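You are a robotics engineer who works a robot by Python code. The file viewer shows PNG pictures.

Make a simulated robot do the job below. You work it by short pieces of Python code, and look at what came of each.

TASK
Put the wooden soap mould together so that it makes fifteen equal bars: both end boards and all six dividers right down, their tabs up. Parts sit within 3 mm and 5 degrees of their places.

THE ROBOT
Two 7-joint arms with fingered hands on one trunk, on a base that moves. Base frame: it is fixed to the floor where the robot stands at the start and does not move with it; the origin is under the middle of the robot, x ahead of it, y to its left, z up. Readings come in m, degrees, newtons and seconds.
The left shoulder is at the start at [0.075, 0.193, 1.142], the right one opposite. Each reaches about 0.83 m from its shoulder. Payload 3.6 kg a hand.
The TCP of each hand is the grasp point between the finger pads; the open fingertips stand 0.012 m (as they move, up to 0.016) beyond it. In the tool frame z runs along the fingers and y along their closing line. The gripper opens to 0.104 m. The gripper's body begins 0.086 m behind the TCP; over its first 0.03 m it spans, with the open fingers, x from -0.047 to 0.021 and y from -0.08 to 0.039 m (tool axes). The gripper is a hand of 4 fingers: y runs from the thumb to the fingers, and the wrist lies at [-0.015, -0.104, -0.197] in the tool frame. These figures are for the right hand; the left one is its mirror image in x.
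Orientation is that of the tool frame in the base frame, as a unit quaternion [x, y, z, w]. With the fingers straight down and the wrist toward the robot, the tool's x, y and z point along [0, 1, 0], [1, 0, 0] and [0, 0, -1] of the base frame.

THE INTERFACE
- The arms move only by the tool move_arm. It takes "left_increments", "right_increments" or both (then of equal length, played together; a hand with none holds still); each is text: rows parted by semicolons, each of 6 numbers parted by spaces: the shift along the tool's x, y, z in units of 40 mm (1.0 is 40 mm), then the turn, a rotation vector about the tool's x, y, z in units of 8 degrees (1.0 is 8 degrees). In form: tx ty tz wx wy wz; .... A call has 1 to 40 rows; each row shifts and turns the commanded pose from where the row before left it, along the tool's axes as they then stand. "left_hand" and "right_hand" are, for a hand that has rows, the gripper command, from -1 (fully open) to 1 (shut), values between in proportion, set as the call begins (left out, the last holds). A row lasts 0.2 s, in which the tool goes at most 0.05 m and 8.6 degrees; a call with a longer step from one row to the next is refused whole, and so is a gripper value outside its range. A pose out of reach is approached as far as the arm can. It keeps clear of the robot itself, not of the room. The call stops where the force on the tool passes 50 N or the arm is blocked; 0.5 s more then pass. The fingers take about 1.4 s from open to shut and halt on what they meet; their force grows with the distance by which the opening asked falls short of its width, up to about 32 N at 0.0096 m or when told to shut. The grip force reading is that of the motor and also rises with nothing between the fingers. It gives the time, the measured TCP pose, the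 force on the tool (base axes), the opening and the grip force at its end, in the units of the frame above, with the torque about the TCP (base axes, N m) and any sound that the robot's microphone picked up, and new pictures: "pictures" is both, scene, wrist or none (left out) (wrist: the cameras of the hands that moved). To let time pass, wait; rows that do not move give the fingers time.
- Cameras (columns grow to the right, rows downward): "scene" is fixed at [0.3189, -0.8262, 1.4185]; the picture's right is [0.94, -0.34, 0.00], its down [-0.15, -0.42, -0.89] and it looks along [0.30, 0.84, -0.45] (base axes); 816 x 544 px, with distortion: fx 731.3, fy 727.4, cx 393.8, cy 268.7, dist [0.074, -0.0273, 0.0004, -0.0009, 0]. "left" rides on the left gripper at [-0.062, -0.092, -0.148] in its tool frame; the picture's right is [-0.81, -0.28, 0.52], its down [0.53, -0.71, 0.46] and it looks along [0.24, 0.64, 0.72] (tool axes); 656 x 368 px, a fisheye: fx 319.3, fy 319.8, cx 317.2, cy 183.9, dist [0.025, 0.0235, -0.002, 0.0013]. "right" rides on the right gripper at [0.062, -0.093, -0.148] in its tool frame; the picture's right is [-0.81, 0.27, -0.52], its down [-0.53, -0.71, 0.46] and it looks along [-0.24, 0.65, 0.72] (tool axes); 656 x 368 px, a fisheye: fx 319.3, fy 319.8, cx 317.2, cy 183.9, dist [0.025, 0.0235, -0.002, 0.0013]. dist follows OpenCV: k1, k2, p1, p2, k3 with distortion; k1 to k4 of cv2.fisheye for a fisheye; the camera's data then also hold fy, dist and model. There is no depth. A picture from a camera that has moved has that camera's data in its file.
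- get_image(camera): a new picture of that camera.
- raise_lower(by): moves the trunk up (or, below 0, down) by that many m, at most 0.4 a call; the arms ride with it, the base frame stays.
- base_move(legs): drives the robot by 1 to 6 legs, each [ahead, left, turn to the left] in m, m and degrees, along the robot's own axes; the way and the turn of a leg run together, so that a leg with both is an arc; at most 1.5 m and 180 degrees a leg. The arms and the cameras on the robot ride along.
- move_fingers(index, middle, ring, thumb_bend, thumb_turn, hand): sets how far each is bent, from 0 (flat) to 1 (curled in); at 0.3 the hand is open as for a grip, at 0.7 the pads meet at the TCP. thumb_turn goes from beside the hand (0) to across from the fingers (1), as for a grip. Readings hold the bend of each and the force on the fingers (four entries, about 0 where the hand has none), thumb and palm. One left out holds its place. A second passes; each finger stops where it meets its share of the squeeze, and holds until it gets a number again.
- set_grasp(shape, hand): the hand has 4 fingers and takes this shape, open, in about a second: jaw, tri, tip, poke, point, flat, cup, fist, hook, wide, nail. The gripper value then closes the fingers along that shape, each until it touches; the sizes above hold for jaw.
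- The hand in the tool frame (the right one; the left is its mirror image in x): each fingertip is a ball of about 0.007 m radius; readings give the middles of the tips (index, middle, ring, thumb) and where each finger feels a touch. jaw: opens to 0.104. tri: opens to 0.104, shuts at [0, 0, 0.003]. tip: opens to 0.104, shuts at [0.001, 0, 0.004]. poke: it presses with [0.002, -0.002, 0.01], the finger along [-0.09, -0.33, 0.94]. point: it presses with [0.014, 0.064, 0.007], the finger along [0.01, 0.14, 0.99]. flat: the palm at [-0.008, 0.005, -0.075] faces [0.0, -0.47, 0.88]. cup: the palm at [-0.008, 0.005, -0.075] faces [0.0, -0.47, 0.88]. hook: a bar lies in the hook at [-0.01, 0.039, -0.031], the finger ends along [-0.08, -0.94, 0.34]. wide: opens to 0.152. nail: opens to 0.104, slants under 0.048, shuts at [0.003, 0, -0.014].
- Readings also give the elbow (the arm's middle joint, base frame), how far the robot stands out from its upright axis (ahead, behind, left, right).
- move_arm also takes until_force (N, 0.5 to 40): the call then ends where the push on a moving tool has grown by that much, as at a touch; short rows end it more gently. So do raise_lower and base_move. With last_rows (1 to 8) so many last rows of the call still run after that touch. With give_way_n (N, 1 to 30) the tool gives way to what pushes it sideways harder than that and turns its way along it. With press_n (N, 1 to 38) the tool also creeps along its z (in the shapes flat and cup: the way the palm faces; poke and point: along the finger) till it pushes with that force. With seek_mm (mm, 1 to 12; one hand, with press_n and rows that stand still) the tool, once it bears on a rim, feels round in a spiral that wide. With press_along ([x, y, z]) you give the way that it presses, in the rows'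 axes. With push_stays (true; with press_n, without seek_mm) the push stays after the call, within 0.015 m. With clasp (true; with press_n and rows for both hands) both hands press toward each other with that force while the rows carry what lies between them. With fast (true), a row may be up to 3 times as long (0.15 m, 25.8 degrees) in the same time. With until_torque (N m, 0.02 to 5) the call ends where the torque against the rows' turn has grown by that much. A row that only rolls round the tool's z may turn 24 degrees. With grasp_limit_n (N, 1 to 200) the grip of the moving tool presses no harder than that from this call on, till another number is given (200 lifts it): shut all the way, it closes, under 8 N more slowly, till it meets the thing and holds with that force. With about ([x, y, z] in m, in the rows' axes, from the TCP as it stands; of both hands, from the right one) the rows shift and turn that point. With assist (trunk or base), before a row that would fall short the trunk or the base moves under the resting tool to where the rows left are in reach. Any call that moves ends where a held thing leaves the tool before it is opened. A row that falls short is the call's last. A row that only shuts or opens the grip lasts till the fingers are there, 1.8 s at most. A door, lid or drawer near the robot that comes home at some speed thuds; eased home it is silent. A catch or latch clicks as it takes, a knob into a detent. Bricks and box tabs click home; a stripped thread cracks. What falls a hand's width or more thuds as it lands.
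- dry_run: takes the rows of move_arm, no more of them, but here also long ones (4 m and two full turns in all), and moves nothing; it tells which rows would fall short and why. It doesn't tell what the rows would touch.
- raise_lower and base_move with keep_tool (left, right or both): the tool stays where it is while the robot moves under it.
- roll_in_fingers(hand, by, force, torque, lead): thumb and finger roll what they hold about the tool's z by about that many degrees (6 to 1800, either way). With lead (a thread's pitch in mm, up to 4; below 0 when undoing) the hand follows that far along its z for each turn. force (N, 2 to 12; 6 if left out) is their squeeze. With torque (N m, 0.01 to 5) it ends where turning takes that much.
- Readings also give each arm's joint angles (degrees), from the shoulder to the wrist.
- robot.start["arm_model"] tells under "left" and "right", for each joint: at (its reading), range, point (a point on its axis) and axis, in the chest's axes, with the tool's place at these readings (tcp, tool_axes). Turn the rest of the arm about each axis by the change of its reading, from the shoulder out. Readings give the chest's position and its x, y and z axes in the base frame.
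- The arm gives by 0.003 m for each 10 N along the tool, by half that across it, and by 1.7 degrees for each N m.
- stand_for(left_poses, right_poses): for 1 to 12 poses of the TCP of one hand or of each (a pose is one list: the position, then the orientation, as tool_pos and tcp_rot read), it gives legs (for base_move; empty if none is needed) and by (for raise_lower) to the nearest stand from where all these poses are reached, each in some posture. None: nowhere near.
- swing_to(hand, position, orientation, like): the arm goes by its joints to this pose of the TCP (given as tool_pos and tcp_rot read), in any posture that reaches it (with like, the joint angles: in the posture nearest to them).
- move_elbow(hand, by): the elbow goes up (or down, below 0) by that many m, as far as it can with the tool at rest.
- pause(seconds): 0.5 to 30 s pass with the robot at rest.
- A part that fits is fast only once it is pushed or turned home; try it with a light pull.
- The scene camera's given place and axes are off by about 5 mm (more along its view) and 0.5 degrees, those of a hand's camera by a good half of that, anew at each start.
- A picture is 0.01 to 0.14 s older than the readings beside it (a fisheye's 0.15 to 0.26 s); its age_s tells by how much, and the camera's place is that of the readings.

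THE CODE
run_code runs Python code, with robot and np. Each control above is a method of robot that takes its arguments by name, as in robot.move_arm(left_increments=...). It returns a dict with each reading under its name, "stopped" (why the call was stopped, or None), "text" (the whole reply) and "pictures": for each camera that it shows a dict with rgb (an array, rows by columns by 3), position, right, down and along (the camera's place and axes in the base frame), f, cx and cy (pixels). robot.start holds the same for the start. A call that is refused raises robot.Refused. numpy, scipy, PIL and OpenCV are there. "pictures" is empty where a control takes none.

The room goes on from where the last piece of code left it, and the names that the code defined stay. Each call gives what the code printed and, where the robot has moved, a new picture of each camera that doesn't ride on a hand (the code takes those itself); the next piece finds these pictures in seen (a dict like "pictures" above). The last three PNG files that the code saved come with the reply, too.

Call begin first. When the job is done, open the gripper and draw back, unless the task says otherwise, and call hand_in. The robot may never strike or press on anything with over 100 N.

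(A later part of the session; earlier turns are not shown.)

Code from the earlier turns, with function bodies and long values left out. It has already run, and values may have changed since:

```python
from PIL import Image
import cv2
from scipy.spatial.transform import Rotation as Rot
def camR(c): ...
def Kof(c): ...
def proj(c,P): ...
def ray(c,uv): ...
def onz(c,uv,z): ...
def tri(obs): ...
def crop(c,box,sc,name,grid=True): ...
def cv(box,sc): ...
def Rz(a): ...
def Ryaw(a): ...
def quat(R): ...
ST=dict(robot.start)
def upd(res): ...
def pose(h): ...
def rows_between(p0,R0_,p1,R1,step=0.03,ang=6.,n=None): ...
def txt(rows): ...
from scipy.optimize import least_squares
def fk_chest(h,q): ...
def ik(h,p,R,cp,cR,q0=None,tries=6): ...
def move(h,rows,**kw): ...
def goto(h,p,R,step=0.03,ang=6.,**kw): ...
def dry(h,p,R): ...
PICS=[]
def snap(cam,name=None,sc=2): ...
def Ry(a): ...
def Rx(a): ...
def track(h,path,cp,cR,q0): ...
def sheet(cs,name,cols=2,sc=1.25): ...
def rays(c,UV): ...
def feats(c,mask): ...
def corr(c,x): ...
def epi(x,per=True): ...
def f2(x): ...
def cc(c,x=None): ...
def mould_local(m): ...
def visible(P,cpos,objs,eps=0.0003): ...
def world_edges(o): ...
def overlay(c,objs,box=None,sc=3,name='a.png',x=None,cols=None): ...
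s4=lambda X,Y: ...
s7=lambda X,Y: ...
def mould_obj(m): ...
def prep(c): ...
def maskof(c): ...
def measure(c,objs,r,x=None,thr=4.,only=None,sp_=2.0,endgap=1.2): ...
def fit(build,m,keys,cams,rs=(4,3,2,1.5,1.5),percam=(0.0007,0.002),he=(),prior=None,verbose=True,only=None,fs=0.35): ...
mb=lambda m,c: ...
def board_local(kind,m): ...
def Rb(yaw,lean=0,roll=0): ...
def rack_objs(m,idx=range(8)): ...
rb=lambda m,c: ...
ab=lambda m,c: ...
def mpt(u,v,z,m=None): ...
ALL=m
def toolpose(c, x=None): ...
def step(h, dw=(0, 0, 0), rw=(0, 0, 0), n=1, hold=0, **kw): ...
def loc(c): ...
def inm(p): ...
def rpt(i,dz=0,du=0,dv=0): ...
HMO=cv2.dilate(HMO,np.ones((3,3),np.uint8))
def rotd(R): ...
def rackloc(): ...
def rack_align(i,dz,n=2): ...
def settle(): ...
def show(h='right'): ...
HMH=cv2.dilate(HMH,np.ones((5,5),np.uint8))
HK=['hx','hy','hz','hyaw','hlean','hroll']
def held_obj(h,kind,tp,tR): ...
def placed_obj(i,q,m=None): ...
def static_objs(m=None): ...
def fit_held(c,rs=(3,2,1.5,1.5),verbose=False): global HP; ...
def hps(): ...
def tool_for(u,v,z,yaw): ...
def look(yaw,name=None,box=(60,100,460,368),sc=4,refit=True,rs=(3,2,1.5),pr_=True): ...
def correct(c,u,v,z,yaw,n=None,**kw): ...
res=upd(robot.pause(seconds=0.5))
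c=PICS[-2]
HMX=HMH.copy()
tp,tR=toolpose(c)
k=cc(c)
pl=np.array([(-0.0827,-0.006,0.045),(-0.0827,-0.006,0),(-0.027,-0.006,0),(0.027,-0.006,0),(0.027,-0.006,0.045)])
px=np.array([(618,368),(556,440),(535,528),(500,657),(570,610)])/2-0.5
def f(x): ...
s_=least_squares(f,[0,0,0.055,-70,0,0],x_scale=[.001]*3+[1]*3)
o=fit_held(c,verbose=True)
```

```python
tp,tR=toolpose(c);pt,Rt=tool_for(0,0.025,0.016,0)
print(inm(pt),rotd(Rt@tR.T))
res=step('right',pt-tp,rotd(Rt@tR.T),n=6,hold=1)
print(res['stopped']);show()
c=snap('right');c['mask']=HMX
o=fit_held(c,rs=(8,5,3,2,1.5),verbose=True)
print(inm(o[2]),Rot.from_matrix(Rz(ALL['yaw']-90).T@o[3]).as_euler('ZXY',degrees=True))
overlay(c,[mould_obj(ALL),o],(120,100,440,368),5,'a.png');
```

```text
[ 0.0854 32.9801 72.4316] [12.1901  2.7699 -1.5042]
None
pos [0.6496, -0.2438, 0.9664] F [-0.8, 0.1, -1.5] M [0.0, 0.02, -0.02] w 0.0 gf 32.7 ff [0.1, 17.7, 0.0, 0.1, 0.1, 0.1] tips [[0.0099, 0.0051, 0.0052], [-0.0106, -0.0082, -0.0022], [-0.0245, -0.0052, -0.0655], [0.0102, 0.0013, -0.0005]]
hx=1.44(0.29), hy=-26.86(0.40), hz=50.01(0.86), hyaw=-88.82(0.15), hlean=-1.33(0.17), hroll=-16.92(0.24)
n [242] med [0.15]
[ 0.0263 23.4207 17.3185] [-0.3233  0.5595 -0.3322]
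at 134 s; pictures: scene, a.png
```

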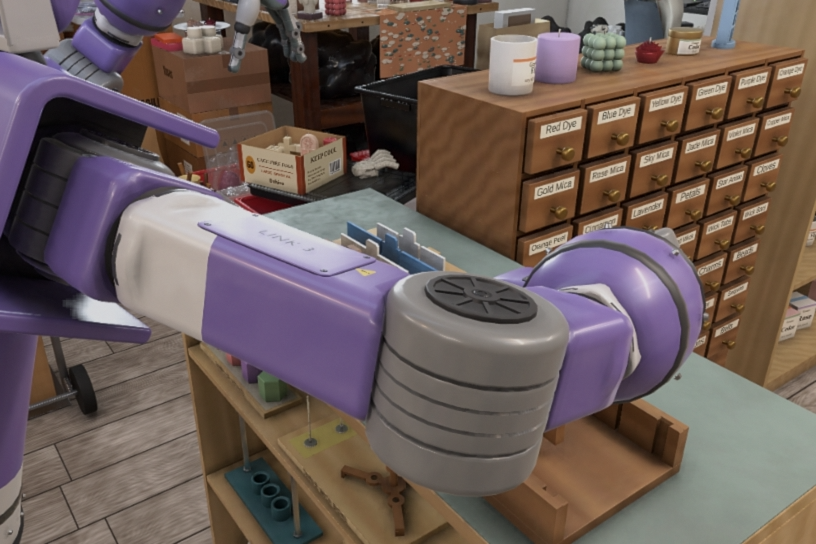

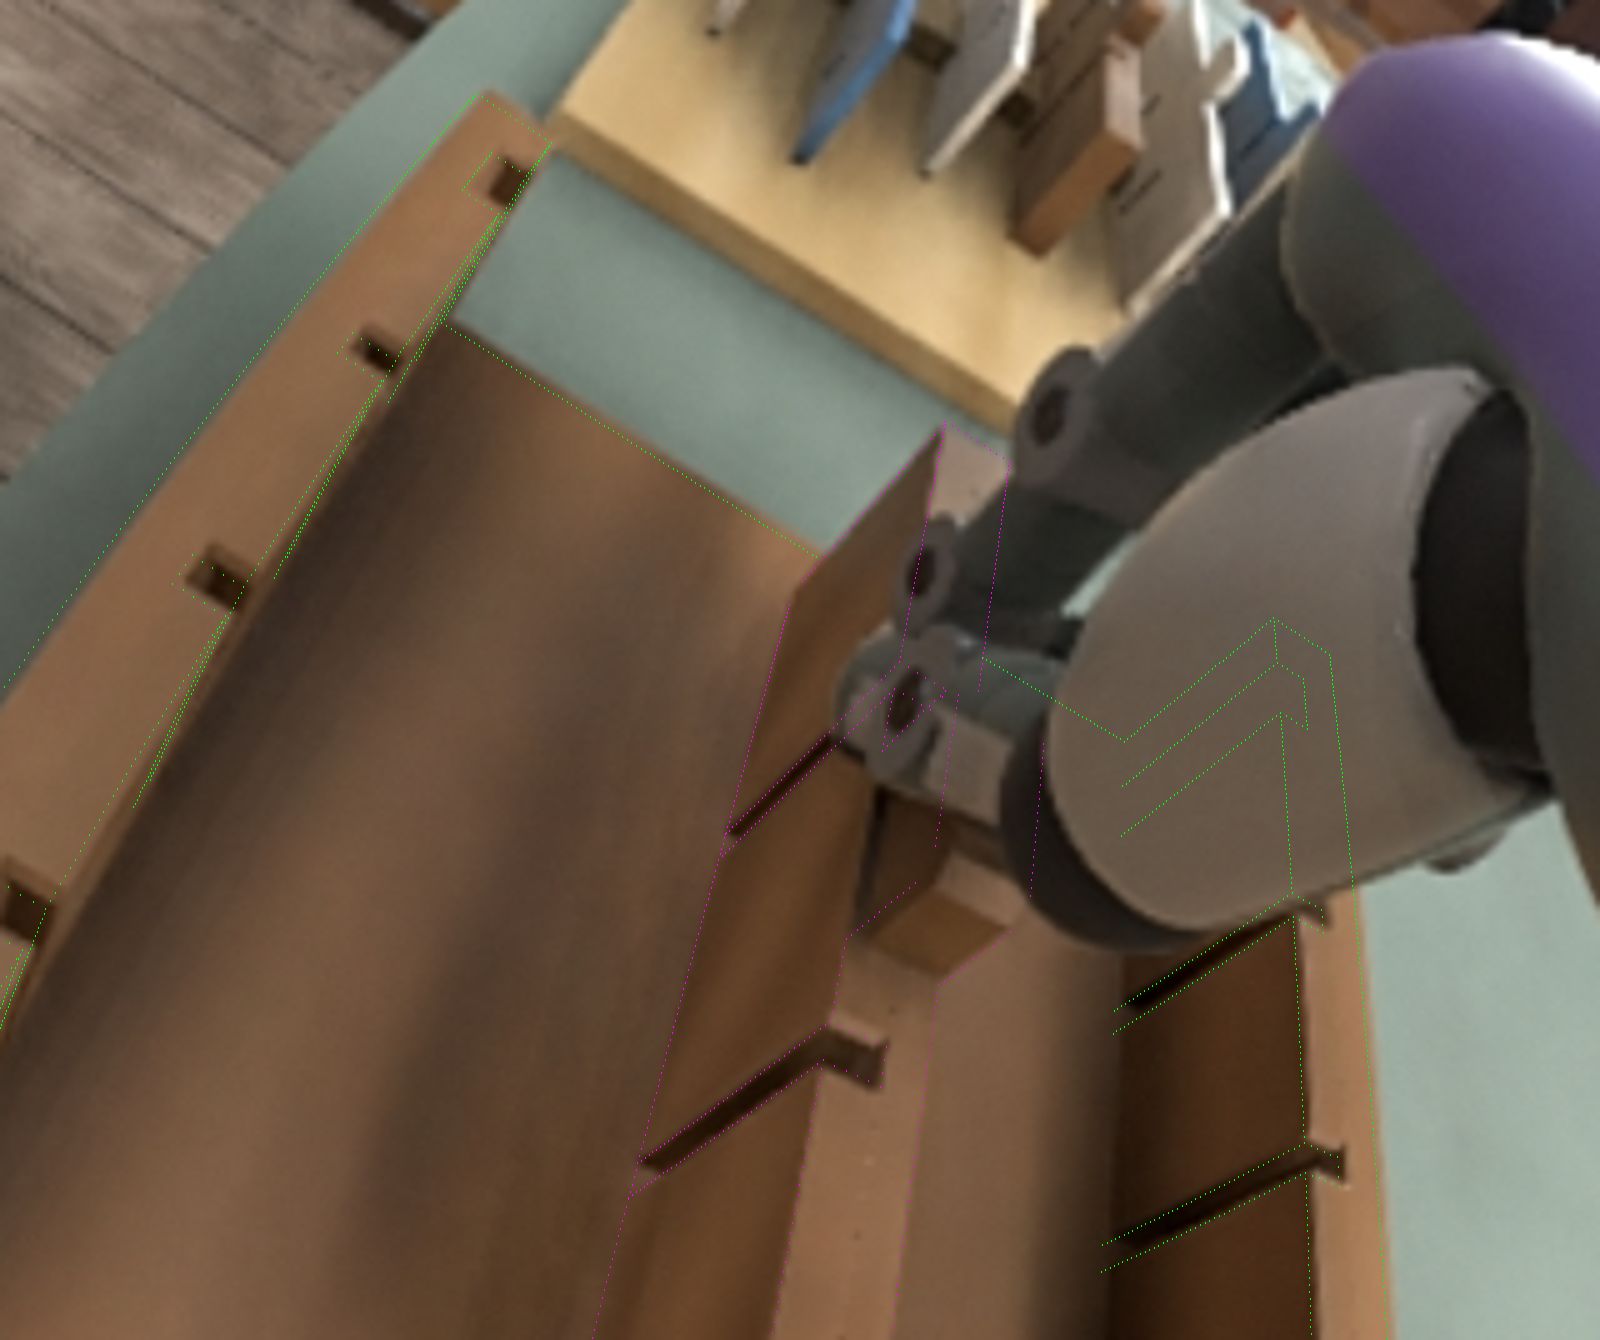

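```python
res=step('right',(0,0,-0.012),n=2)
res=step('right',(0,0,-0.009),n=6,until_force=2);show()
c=snap('right');c['mask']=HMX
o=fit_held(c,rs=(8,5,3,2,1.5),verbose=True)
print(inm(o[2]),Rot.from_matrix(Rz(ALL['yaw']-90).T@o[3]).as_euler('ZXY',degrees=True))
overlay(c,[mould_obj(ALL),o],(120,100,440,368),4,'a.png');
if res['stopped']:
    res=upd(robot.move_fingers(thumb_turn=0.8,hand='right'));show();print(ST['right_bend'])
    c=snap('right');crop(c,(120,100,440,368),4,'b.png')
```

```text
STOPPED: stopped in row 2 (right hand): the held thing left the tool; the commanded pose is now the measured one
pos [0.6481, -0.2464, 0.9469] F [-0.4, 0.0, 0.2] M [0.0, -0.02, -0.03] w 0.0 gf 32.2 ff [0.0, 0.0, 0.1, 0.1, 0.1, 0.0] tips [[0.0094, -0.0002, 0.003], [-0.0111, -0.0144, -0.0064], [-0.0245, -0.0052, -0.0655], [0.0012, 0.0102, -0.0036]]
hx=4.30(0.76), hy=-20.57(1.25), hz=48.08(2.28), hyaw=-91.74(0.93), hlean=-3.38(0.81), hroll=-16.66(1.29)
n [55] med [0.56]
[-2.9011 28.2975  0.3062] [-2.5956 -2.2321 -0.1205]
at 137 s; pictures: scene, a.png
```

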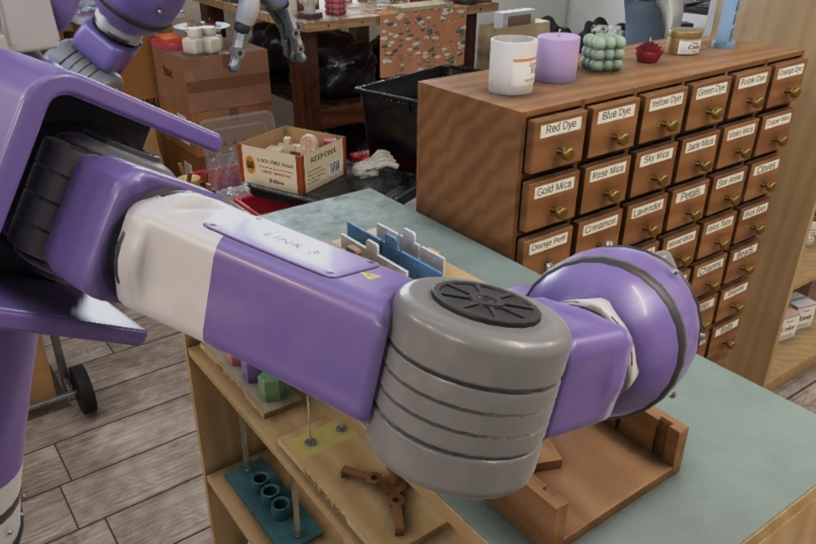

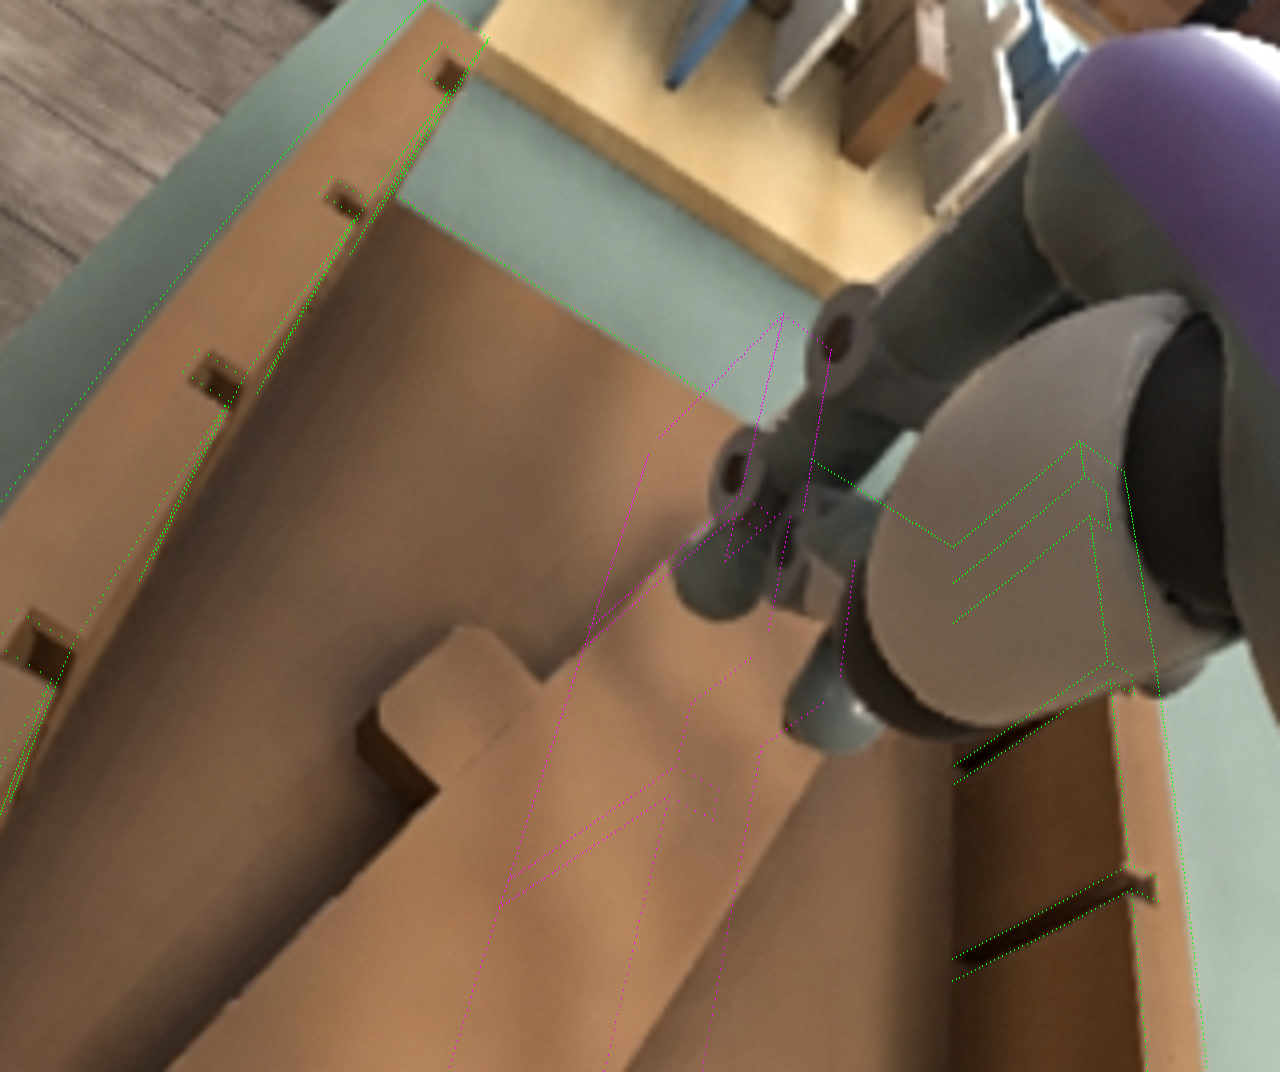

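```python
HELD=None
step('right',(0,0,0.06),n=4)
goto('right',mpt(0.0,-0.06,0.11),Ryaw(50),right_hand=0.62);settle()
c1=snap('right');c1['mask']=HMO
goto('right',mpt(0.03,-0.04,0.10),Ryaw(16.3));settle()
c2=snap('right');c2['mask']=HMO
for c in (c1,c2): loc(c);print(c['dx'][:3]*1000)
overlay(c1,[mould_obj(ALL)],(0,40,400,368),4,'a.png');overlay(c2,[mould_obj(ALL)],(0,40,400,368),4,'b.png');
```

```text
[-0.1006 -0.2255 -0.1797]
[ 0.4126 -0.4726  0.1201]
at 143 s; pictures: scene, a.png, b.png
```

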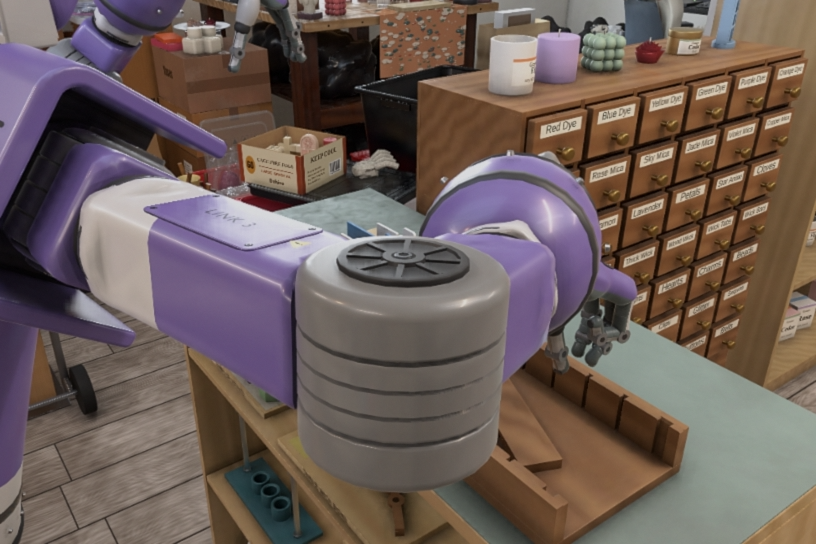

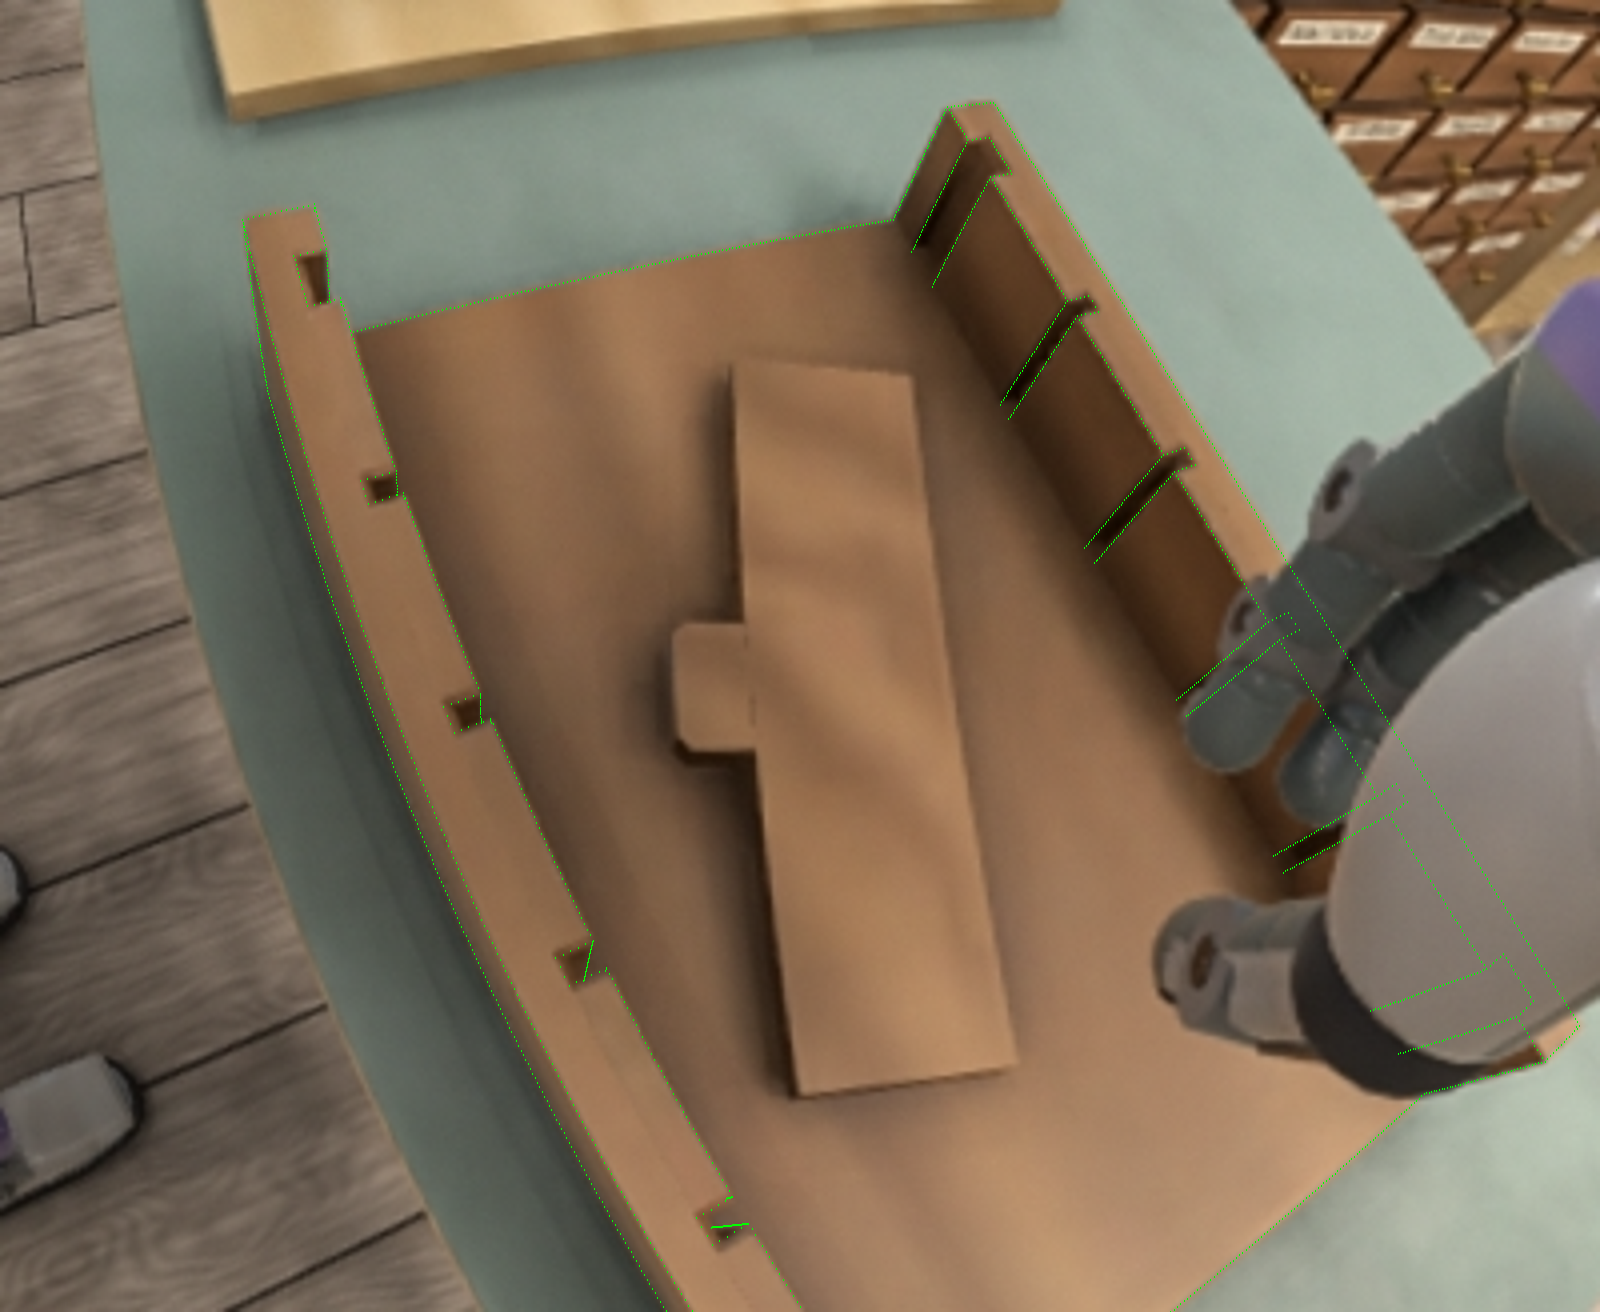

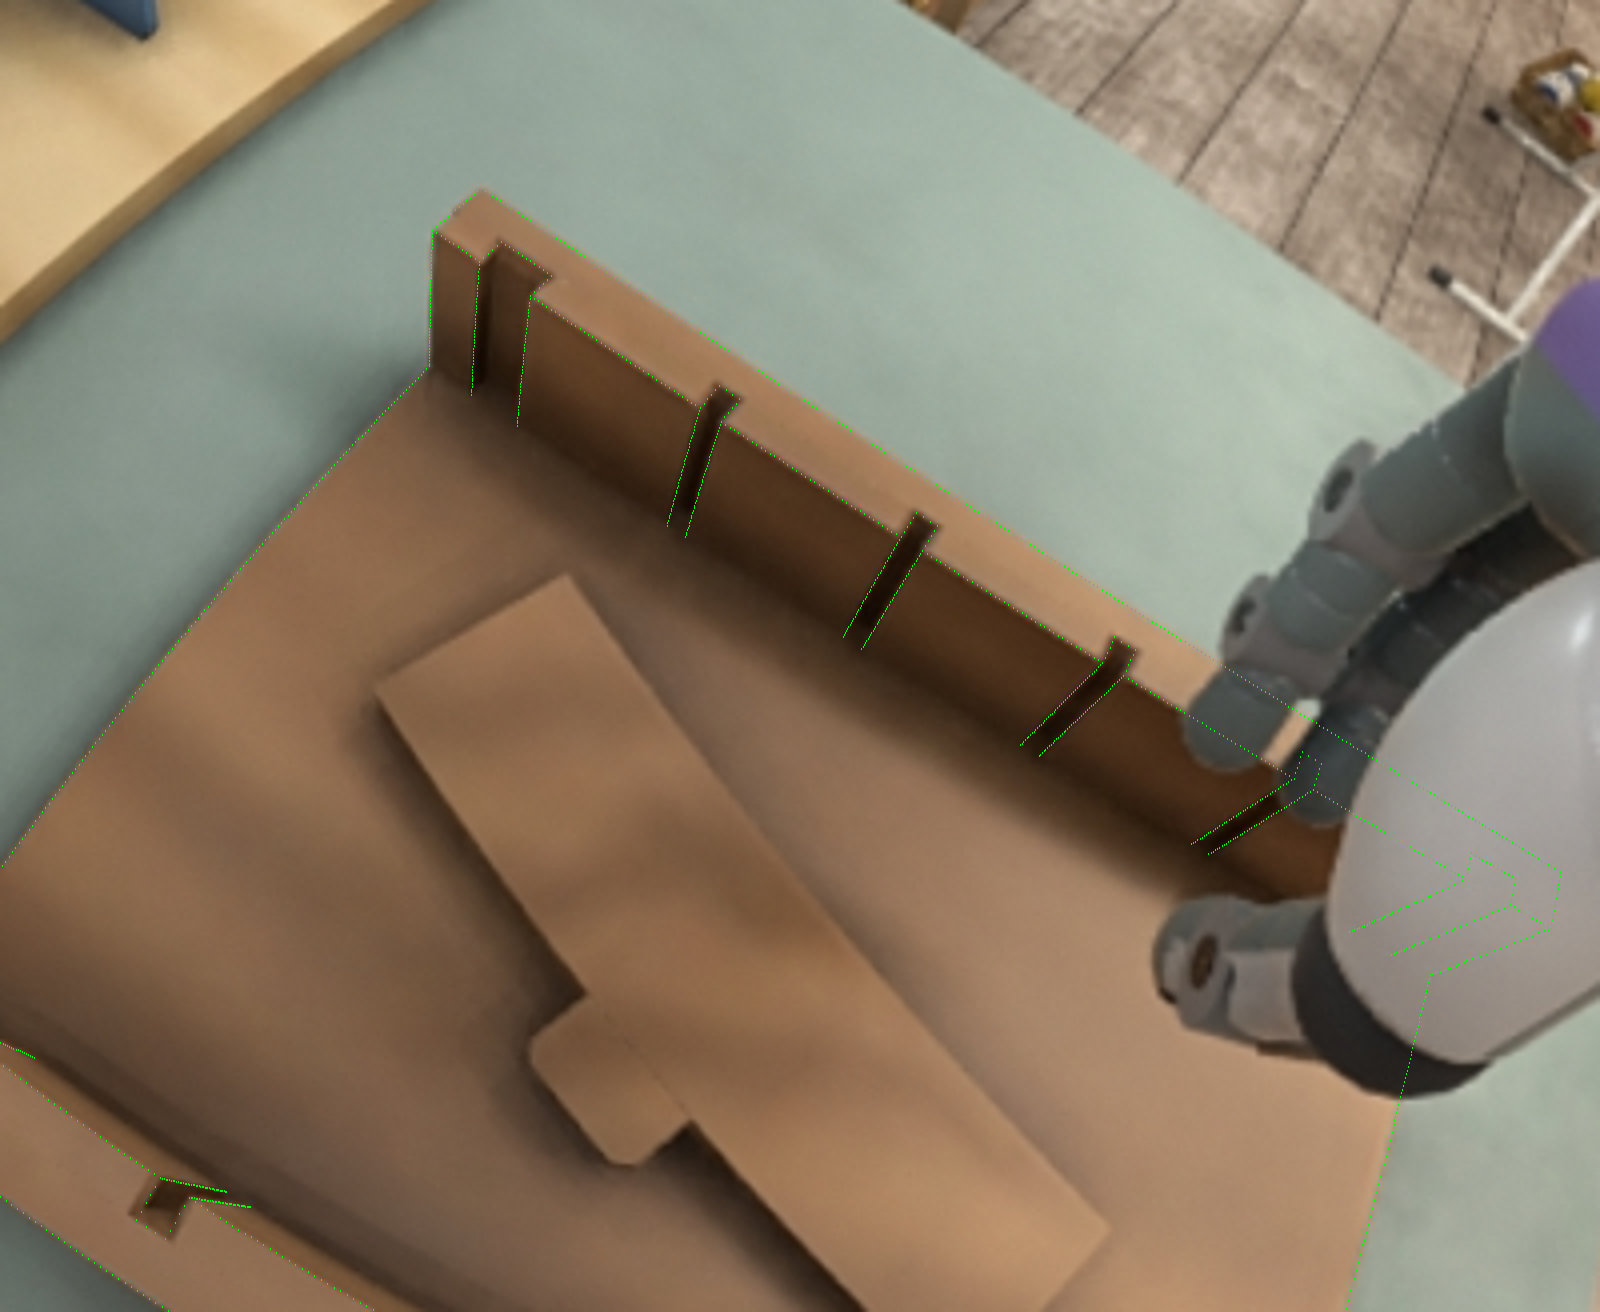

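```python
k=cc(c1);f1=cv((0,40),4)
cor=[onz(k,f1(*p),ALL['z']+0.012) for p in [(734,364),(911,376),(1017,1063),(799,1093)]]
cm_=np.array([inm(p) for p in cor]);print(cm_)
bc=(cm_[1]+cm_[2])/2/1000;dv=cm_[1]-cm_[2];yw=np.degrees(np.arctan2(dv[1],dv[0]))-90
FQ=dict(u=bc[0],v=bc[1],z=0.006,yaw=yw,lean=90,roll=0)
print(placed_obj(7,FQ)[3])
FQ,DX,_=fit(lambda m,c:[placed_obj(7,m),mould_obj(ALL)],FQ,['u','v','yaw'],[c1,c2],rs=(3,2,1.5))
overlay(c1,[placed_obj(7,FQ),mould_obj(ALL)],(100,100,320,340),5,'a.png')
res=upd(robot.set_grasp(shape='tip',hand='right'))
for g in (0.2,0.3,0.45,0.6):
    res=move('right',[np.zeros(6)]*4,right_hand=g);print(g,ST['right_fingertips'],ST['right_bend'],ST['right_width'])
    if g==0.3: snap('right','b.png')
```

```text
[[  8.5269  95.017   12.    ]
 [ 50.8473  79.6411  12.    ]
 [-11.7708 -74.034   12.    ]
 [-53.4898 -57.4284  12.    ]]
[[-0.1024  0.     -0.9947]
 [-0.9947 -0.      0.1024]
 [ 0.      1.      0.    ]]
u=19.46(0.05), v=2.60(0.08), yaw=-22.12(0.04)
n [1179, 864] med [0.13, 0.12]
0.2 [[0.0002, 0.0272, 0.0042], [-0.0096, -0.0043, -0.0473], [-0.025, -0.007, -0.0552], [-0.0003, -0.029, 0.003]] [0.54, 0.93, 0.95, 0.53, 1.0] 0.042
0.3 [[0.0003, 0.0255, 0.0039], [-0.0096, -0.0043, -0.0473], [-0.025, -0.007, -0.0552], [-0.0006, -0.0261, 0.0027]] [0.55, 0.93, 0.95, 0.57, 1.0] 0.0361
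0.45 [[0.0008, 0.0214, 0.0039], [-0.0096, -0.0043, -0.0473], [-0.025, -0.007, -0.0552], [-0.0004, -0.0218, 0.0036]] [0.59, 0.93, 0.95, 0.61, 1.0] 0.0257
0.6 [[0.0005, 0.0174, 0.0048], [-0.0096, -0.0043, -0.0473], [-0.0246, -0.0072, -0.0569], [-0.001, -0.0185, 0.0028]] [0.61, 0.93, 0.95, 0.63, 1.0] 0.0193
at 150 s; pictures: scene, a.png, b.png
```

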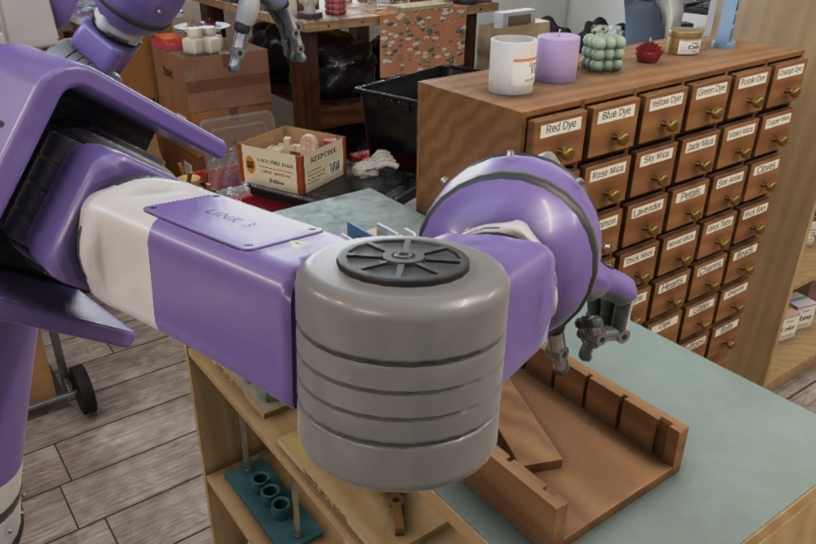

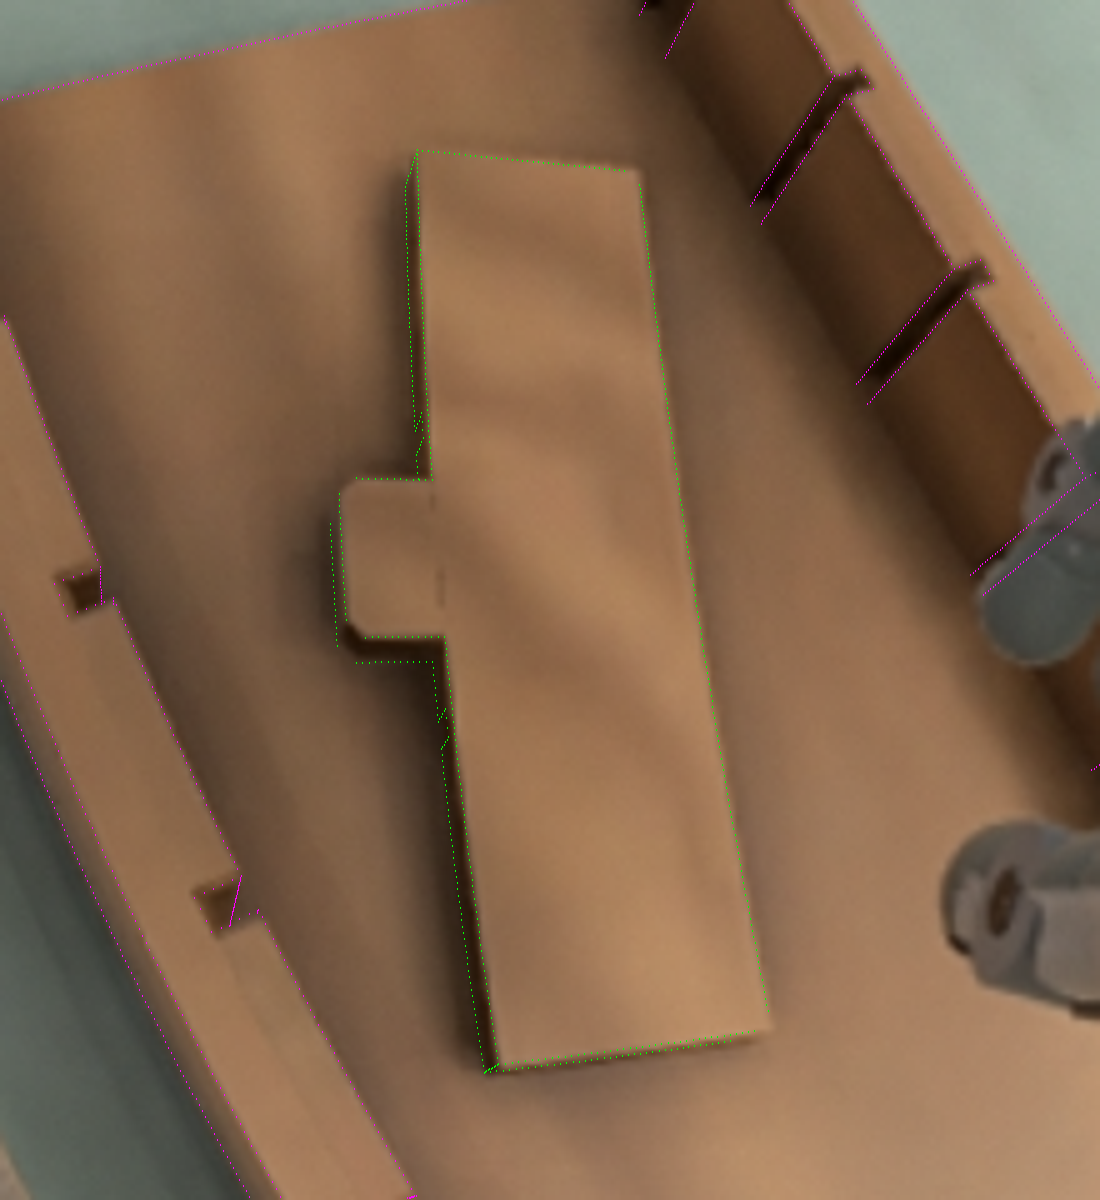

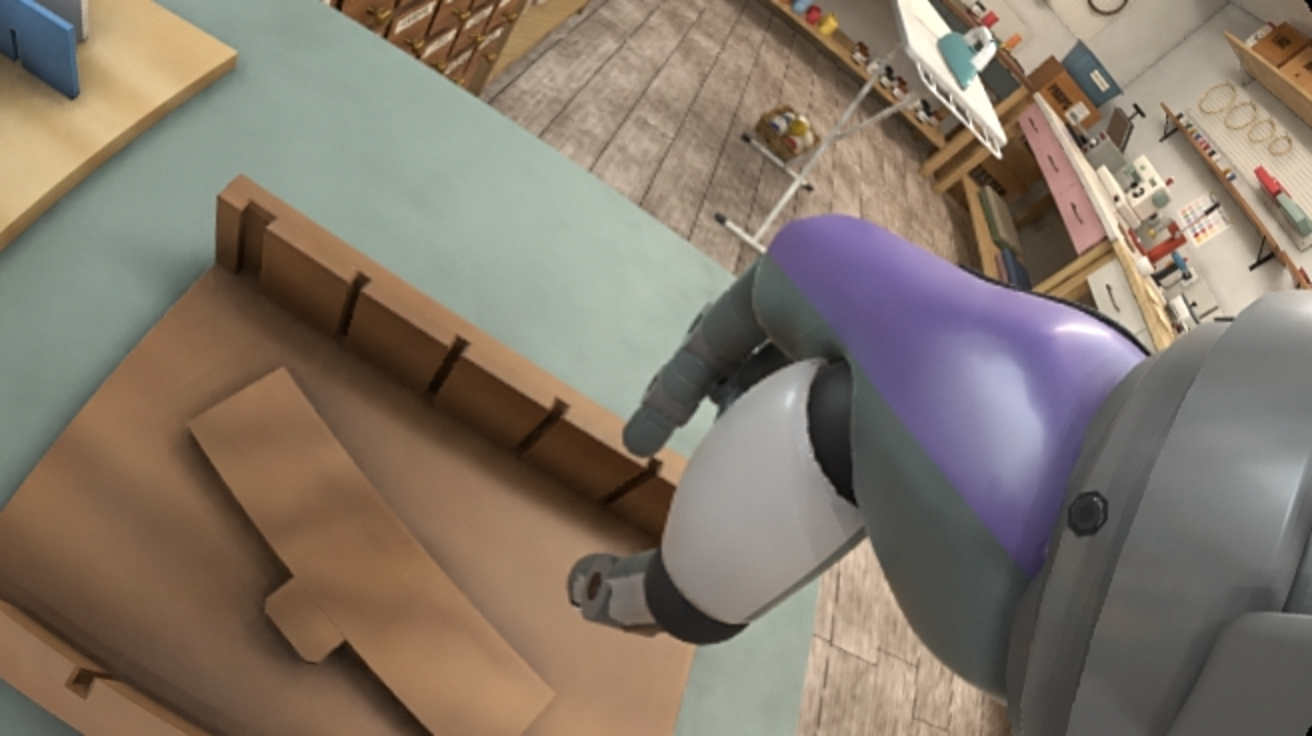

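```python
HMP=cv2.dilate(HMO,np.ones((5,5),np.uint8))
def loc2(objs,mask,rs=(4,3,2,1.5),only=None):
    settle();c=snap('right');c['mask']=mask
    _,DX,_=fit(lambda m,c:objs,ALL,[],[c],rs=rs,percam=(0.002,0.003),verbose=False,only=only);c['dx']=DX[0]
    return c,toolpose(c)
fo=placed_obj(7,FQ);pin=fo[2]+fo[3]@np.array([0,0,0.0538]);pin[2]=ALL['z']+0.0077
Rp=Ryaw(ALL['yaw']+FQ['yaw']+90)@Ry(-15)@Rx(-1.2)
print('tool z',Rp[:,2],'tab dir',fo[3][:,2],'tips z',(Rp@np.array([0,0.022,0.004]))[2],(Rp@np.array([0,-0.022,0.003]))[2])
pt=pin-Rp@np.array([0,0,0.0035])
print(dry('right',pt+[0,0,0.04],Rp))
goto('right',pt+[0,0,0.06],Rp,right_hand=0.3)
goto('right',pt+[0,0,0.02],Rp,step=0.01)
for i in range(2):
    c,(p,R)=loc2([fo,mould_obj(ALL)],HMP);e=pt+[0,0,0.012]-p;er=rotd(Rp@R.T);print(e*1000,er)
    step('right',e,er,n=3)
c,(p,R)=loc2([fo,mould_obj(ALL)],HMP);print((p-pt)*1000);show()
def tipmarks(c,im,box,sc):
    tp,tR=toolpose(c)
    for t in c['st']['right_fingertips']:
        u,v=(proj(cc(c),tp+tR@np.array(t))[0]+0.5-box[:2])*sc;cv2.circle(im,(int(u),int(v)),4,(255,0,0),-1)
    return im
box=(200,160,420,368);Image.fromarray(tipmarks(c,overlay(c,[fo,mould_obj(ALL)],box,5,None),box,5)).save('a.png')
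```

```text
tool z [ 0.2596 -0.0054 -0.9657] tab dir [-0.9948  0.1015  0.    ] tips z -0.003417821798106026 -0.0033421760814470003
every row is in reach
right fingertips at the last pose, as now bent (base frame): [[0.624, -0.246, 0.942], [0.618, -0.268, 0.993], [0.631, -0.272, 1.006], [0.621, -0.282, 0.942]]
[ 1.5199 -0.2484 -8.0486] [-0.0799 -0.3339 -0.0617]
[-0.4818  0.6089 -0.1382] [ 0.0679  0.126  -0.0442]
[-0.3912 -0.241  12.0659]
pos [0.6228, -0.2634, 0.9165] F [-0.4, 1.0, -0.4] M [-0.02, 0.0, 0.01] w 0.033 gf 0.1 ff [0.0, 0.0, 0.0, 0.1, 0.0, 0.0] tips [[0.0, 0.0251, 0.0042], [-0.0096, -0.0043, -0.0473], [-0.0246, -0.0072, -0.0569], [0.0011, -0.026, 0.0027]]
at 158 s; pictures: scene, a.png
```

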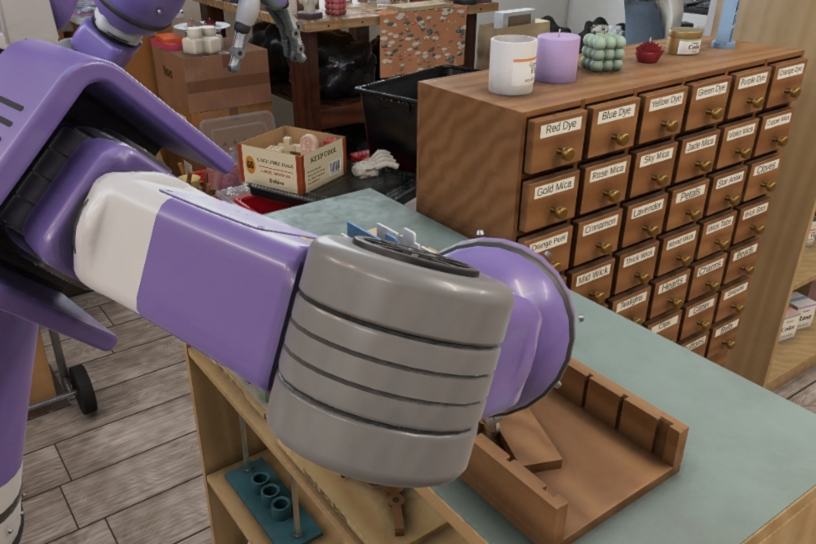

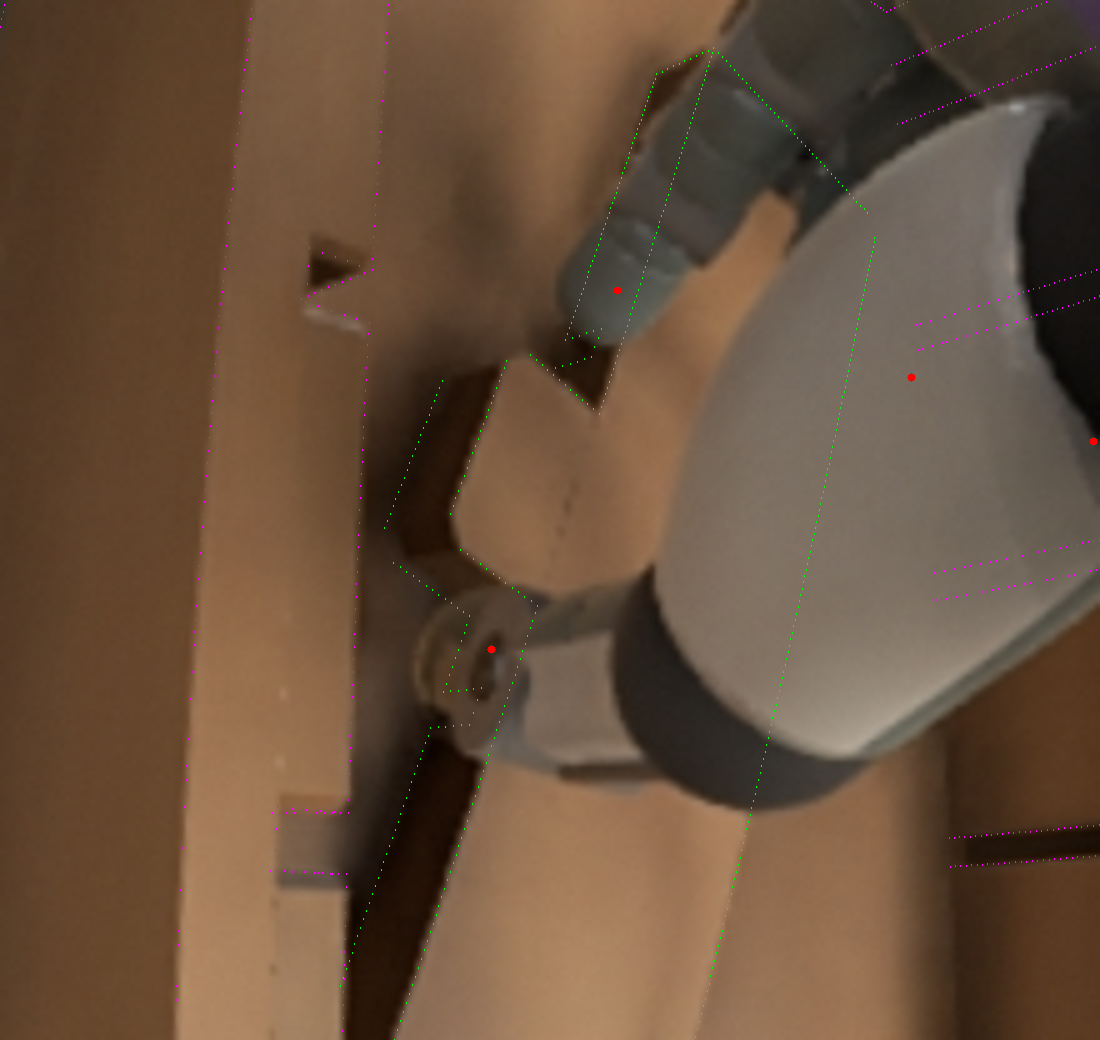

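```python
res=step('right',(0.0003,0,-0.0125),n=12,until_force=2)
c,(p,R)=loc2([fo,mould_obj(ALL)],HMP);print((p-pt)*1000);show()
Image.fromarray(tipmarks(c,overlay(c,[fo,mould_obj(ALL)],box,4,None),box,4)).save('a.png')
res=move('right',[np.zeros(6)]*2,right_hand=1.0,grasp_limit_n=5);settle();show();print(ST['clock'])
settle();show()
c=snap('right');c['dx']=PICS[-2]['dx']
crop(c,box,4,'b.png')
```

```text
STOPPED: stopped in row 11 (right hand): the force on the tool changed by as much as was asked; the commanded pose now lies on the row's line, as far along as the tool got
[0.4026 0.7079 2.8139]
pos [0.6232, -0.2638, 0.9088] F [0.3, 0.8, 0.2] M [-0.03, 0.0, 0.0] w 0.035 gf 0.0 ff [0.1, 0.0, 0.0, 0.1, 0.6, 0.0] tips [[0.0, 0.0251, 0.0042], [-0.0096, -0.0043, -0.0473], [-0.0246, -0.0072, -0.0569], [0.0011, -0.026, 0.0027]]
pos [0.6231, -0.2639, 0.9089] F [-0.8, -1.0, 0.5] M [-0.11, -0.02, 0.01] w 0.0199 gf 5.1 ff [5.5, 0.0, 0.1, 0.0, 6.7, 0.0] tips [[-0.0001, 0.0174, 0.0039], [-0.0084, -0.0029, -0.0564], [-0.0252, -0.0047, -0.0638], [0.0002, -0.021, 0.0029]]
163.3
pos [0.6231, -0.2639, 0.9089] F [0.0, -0.3, 0.2] M [-0.05, -0.02, 0.0] w 0.0199 gf 4.8 ff [5.5, 0.1, 0.0, 0.0, 6.8, 0.0] tips [[-0.0001, 0.0174, 0.0039], [-0.0077, -0.0034, -0.0561], [-0.0252, -0.0047, -0.0638], [0.0002, -0.021, 0.0029]]
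at 164 s; pictures: scene, a.png, b.png
```

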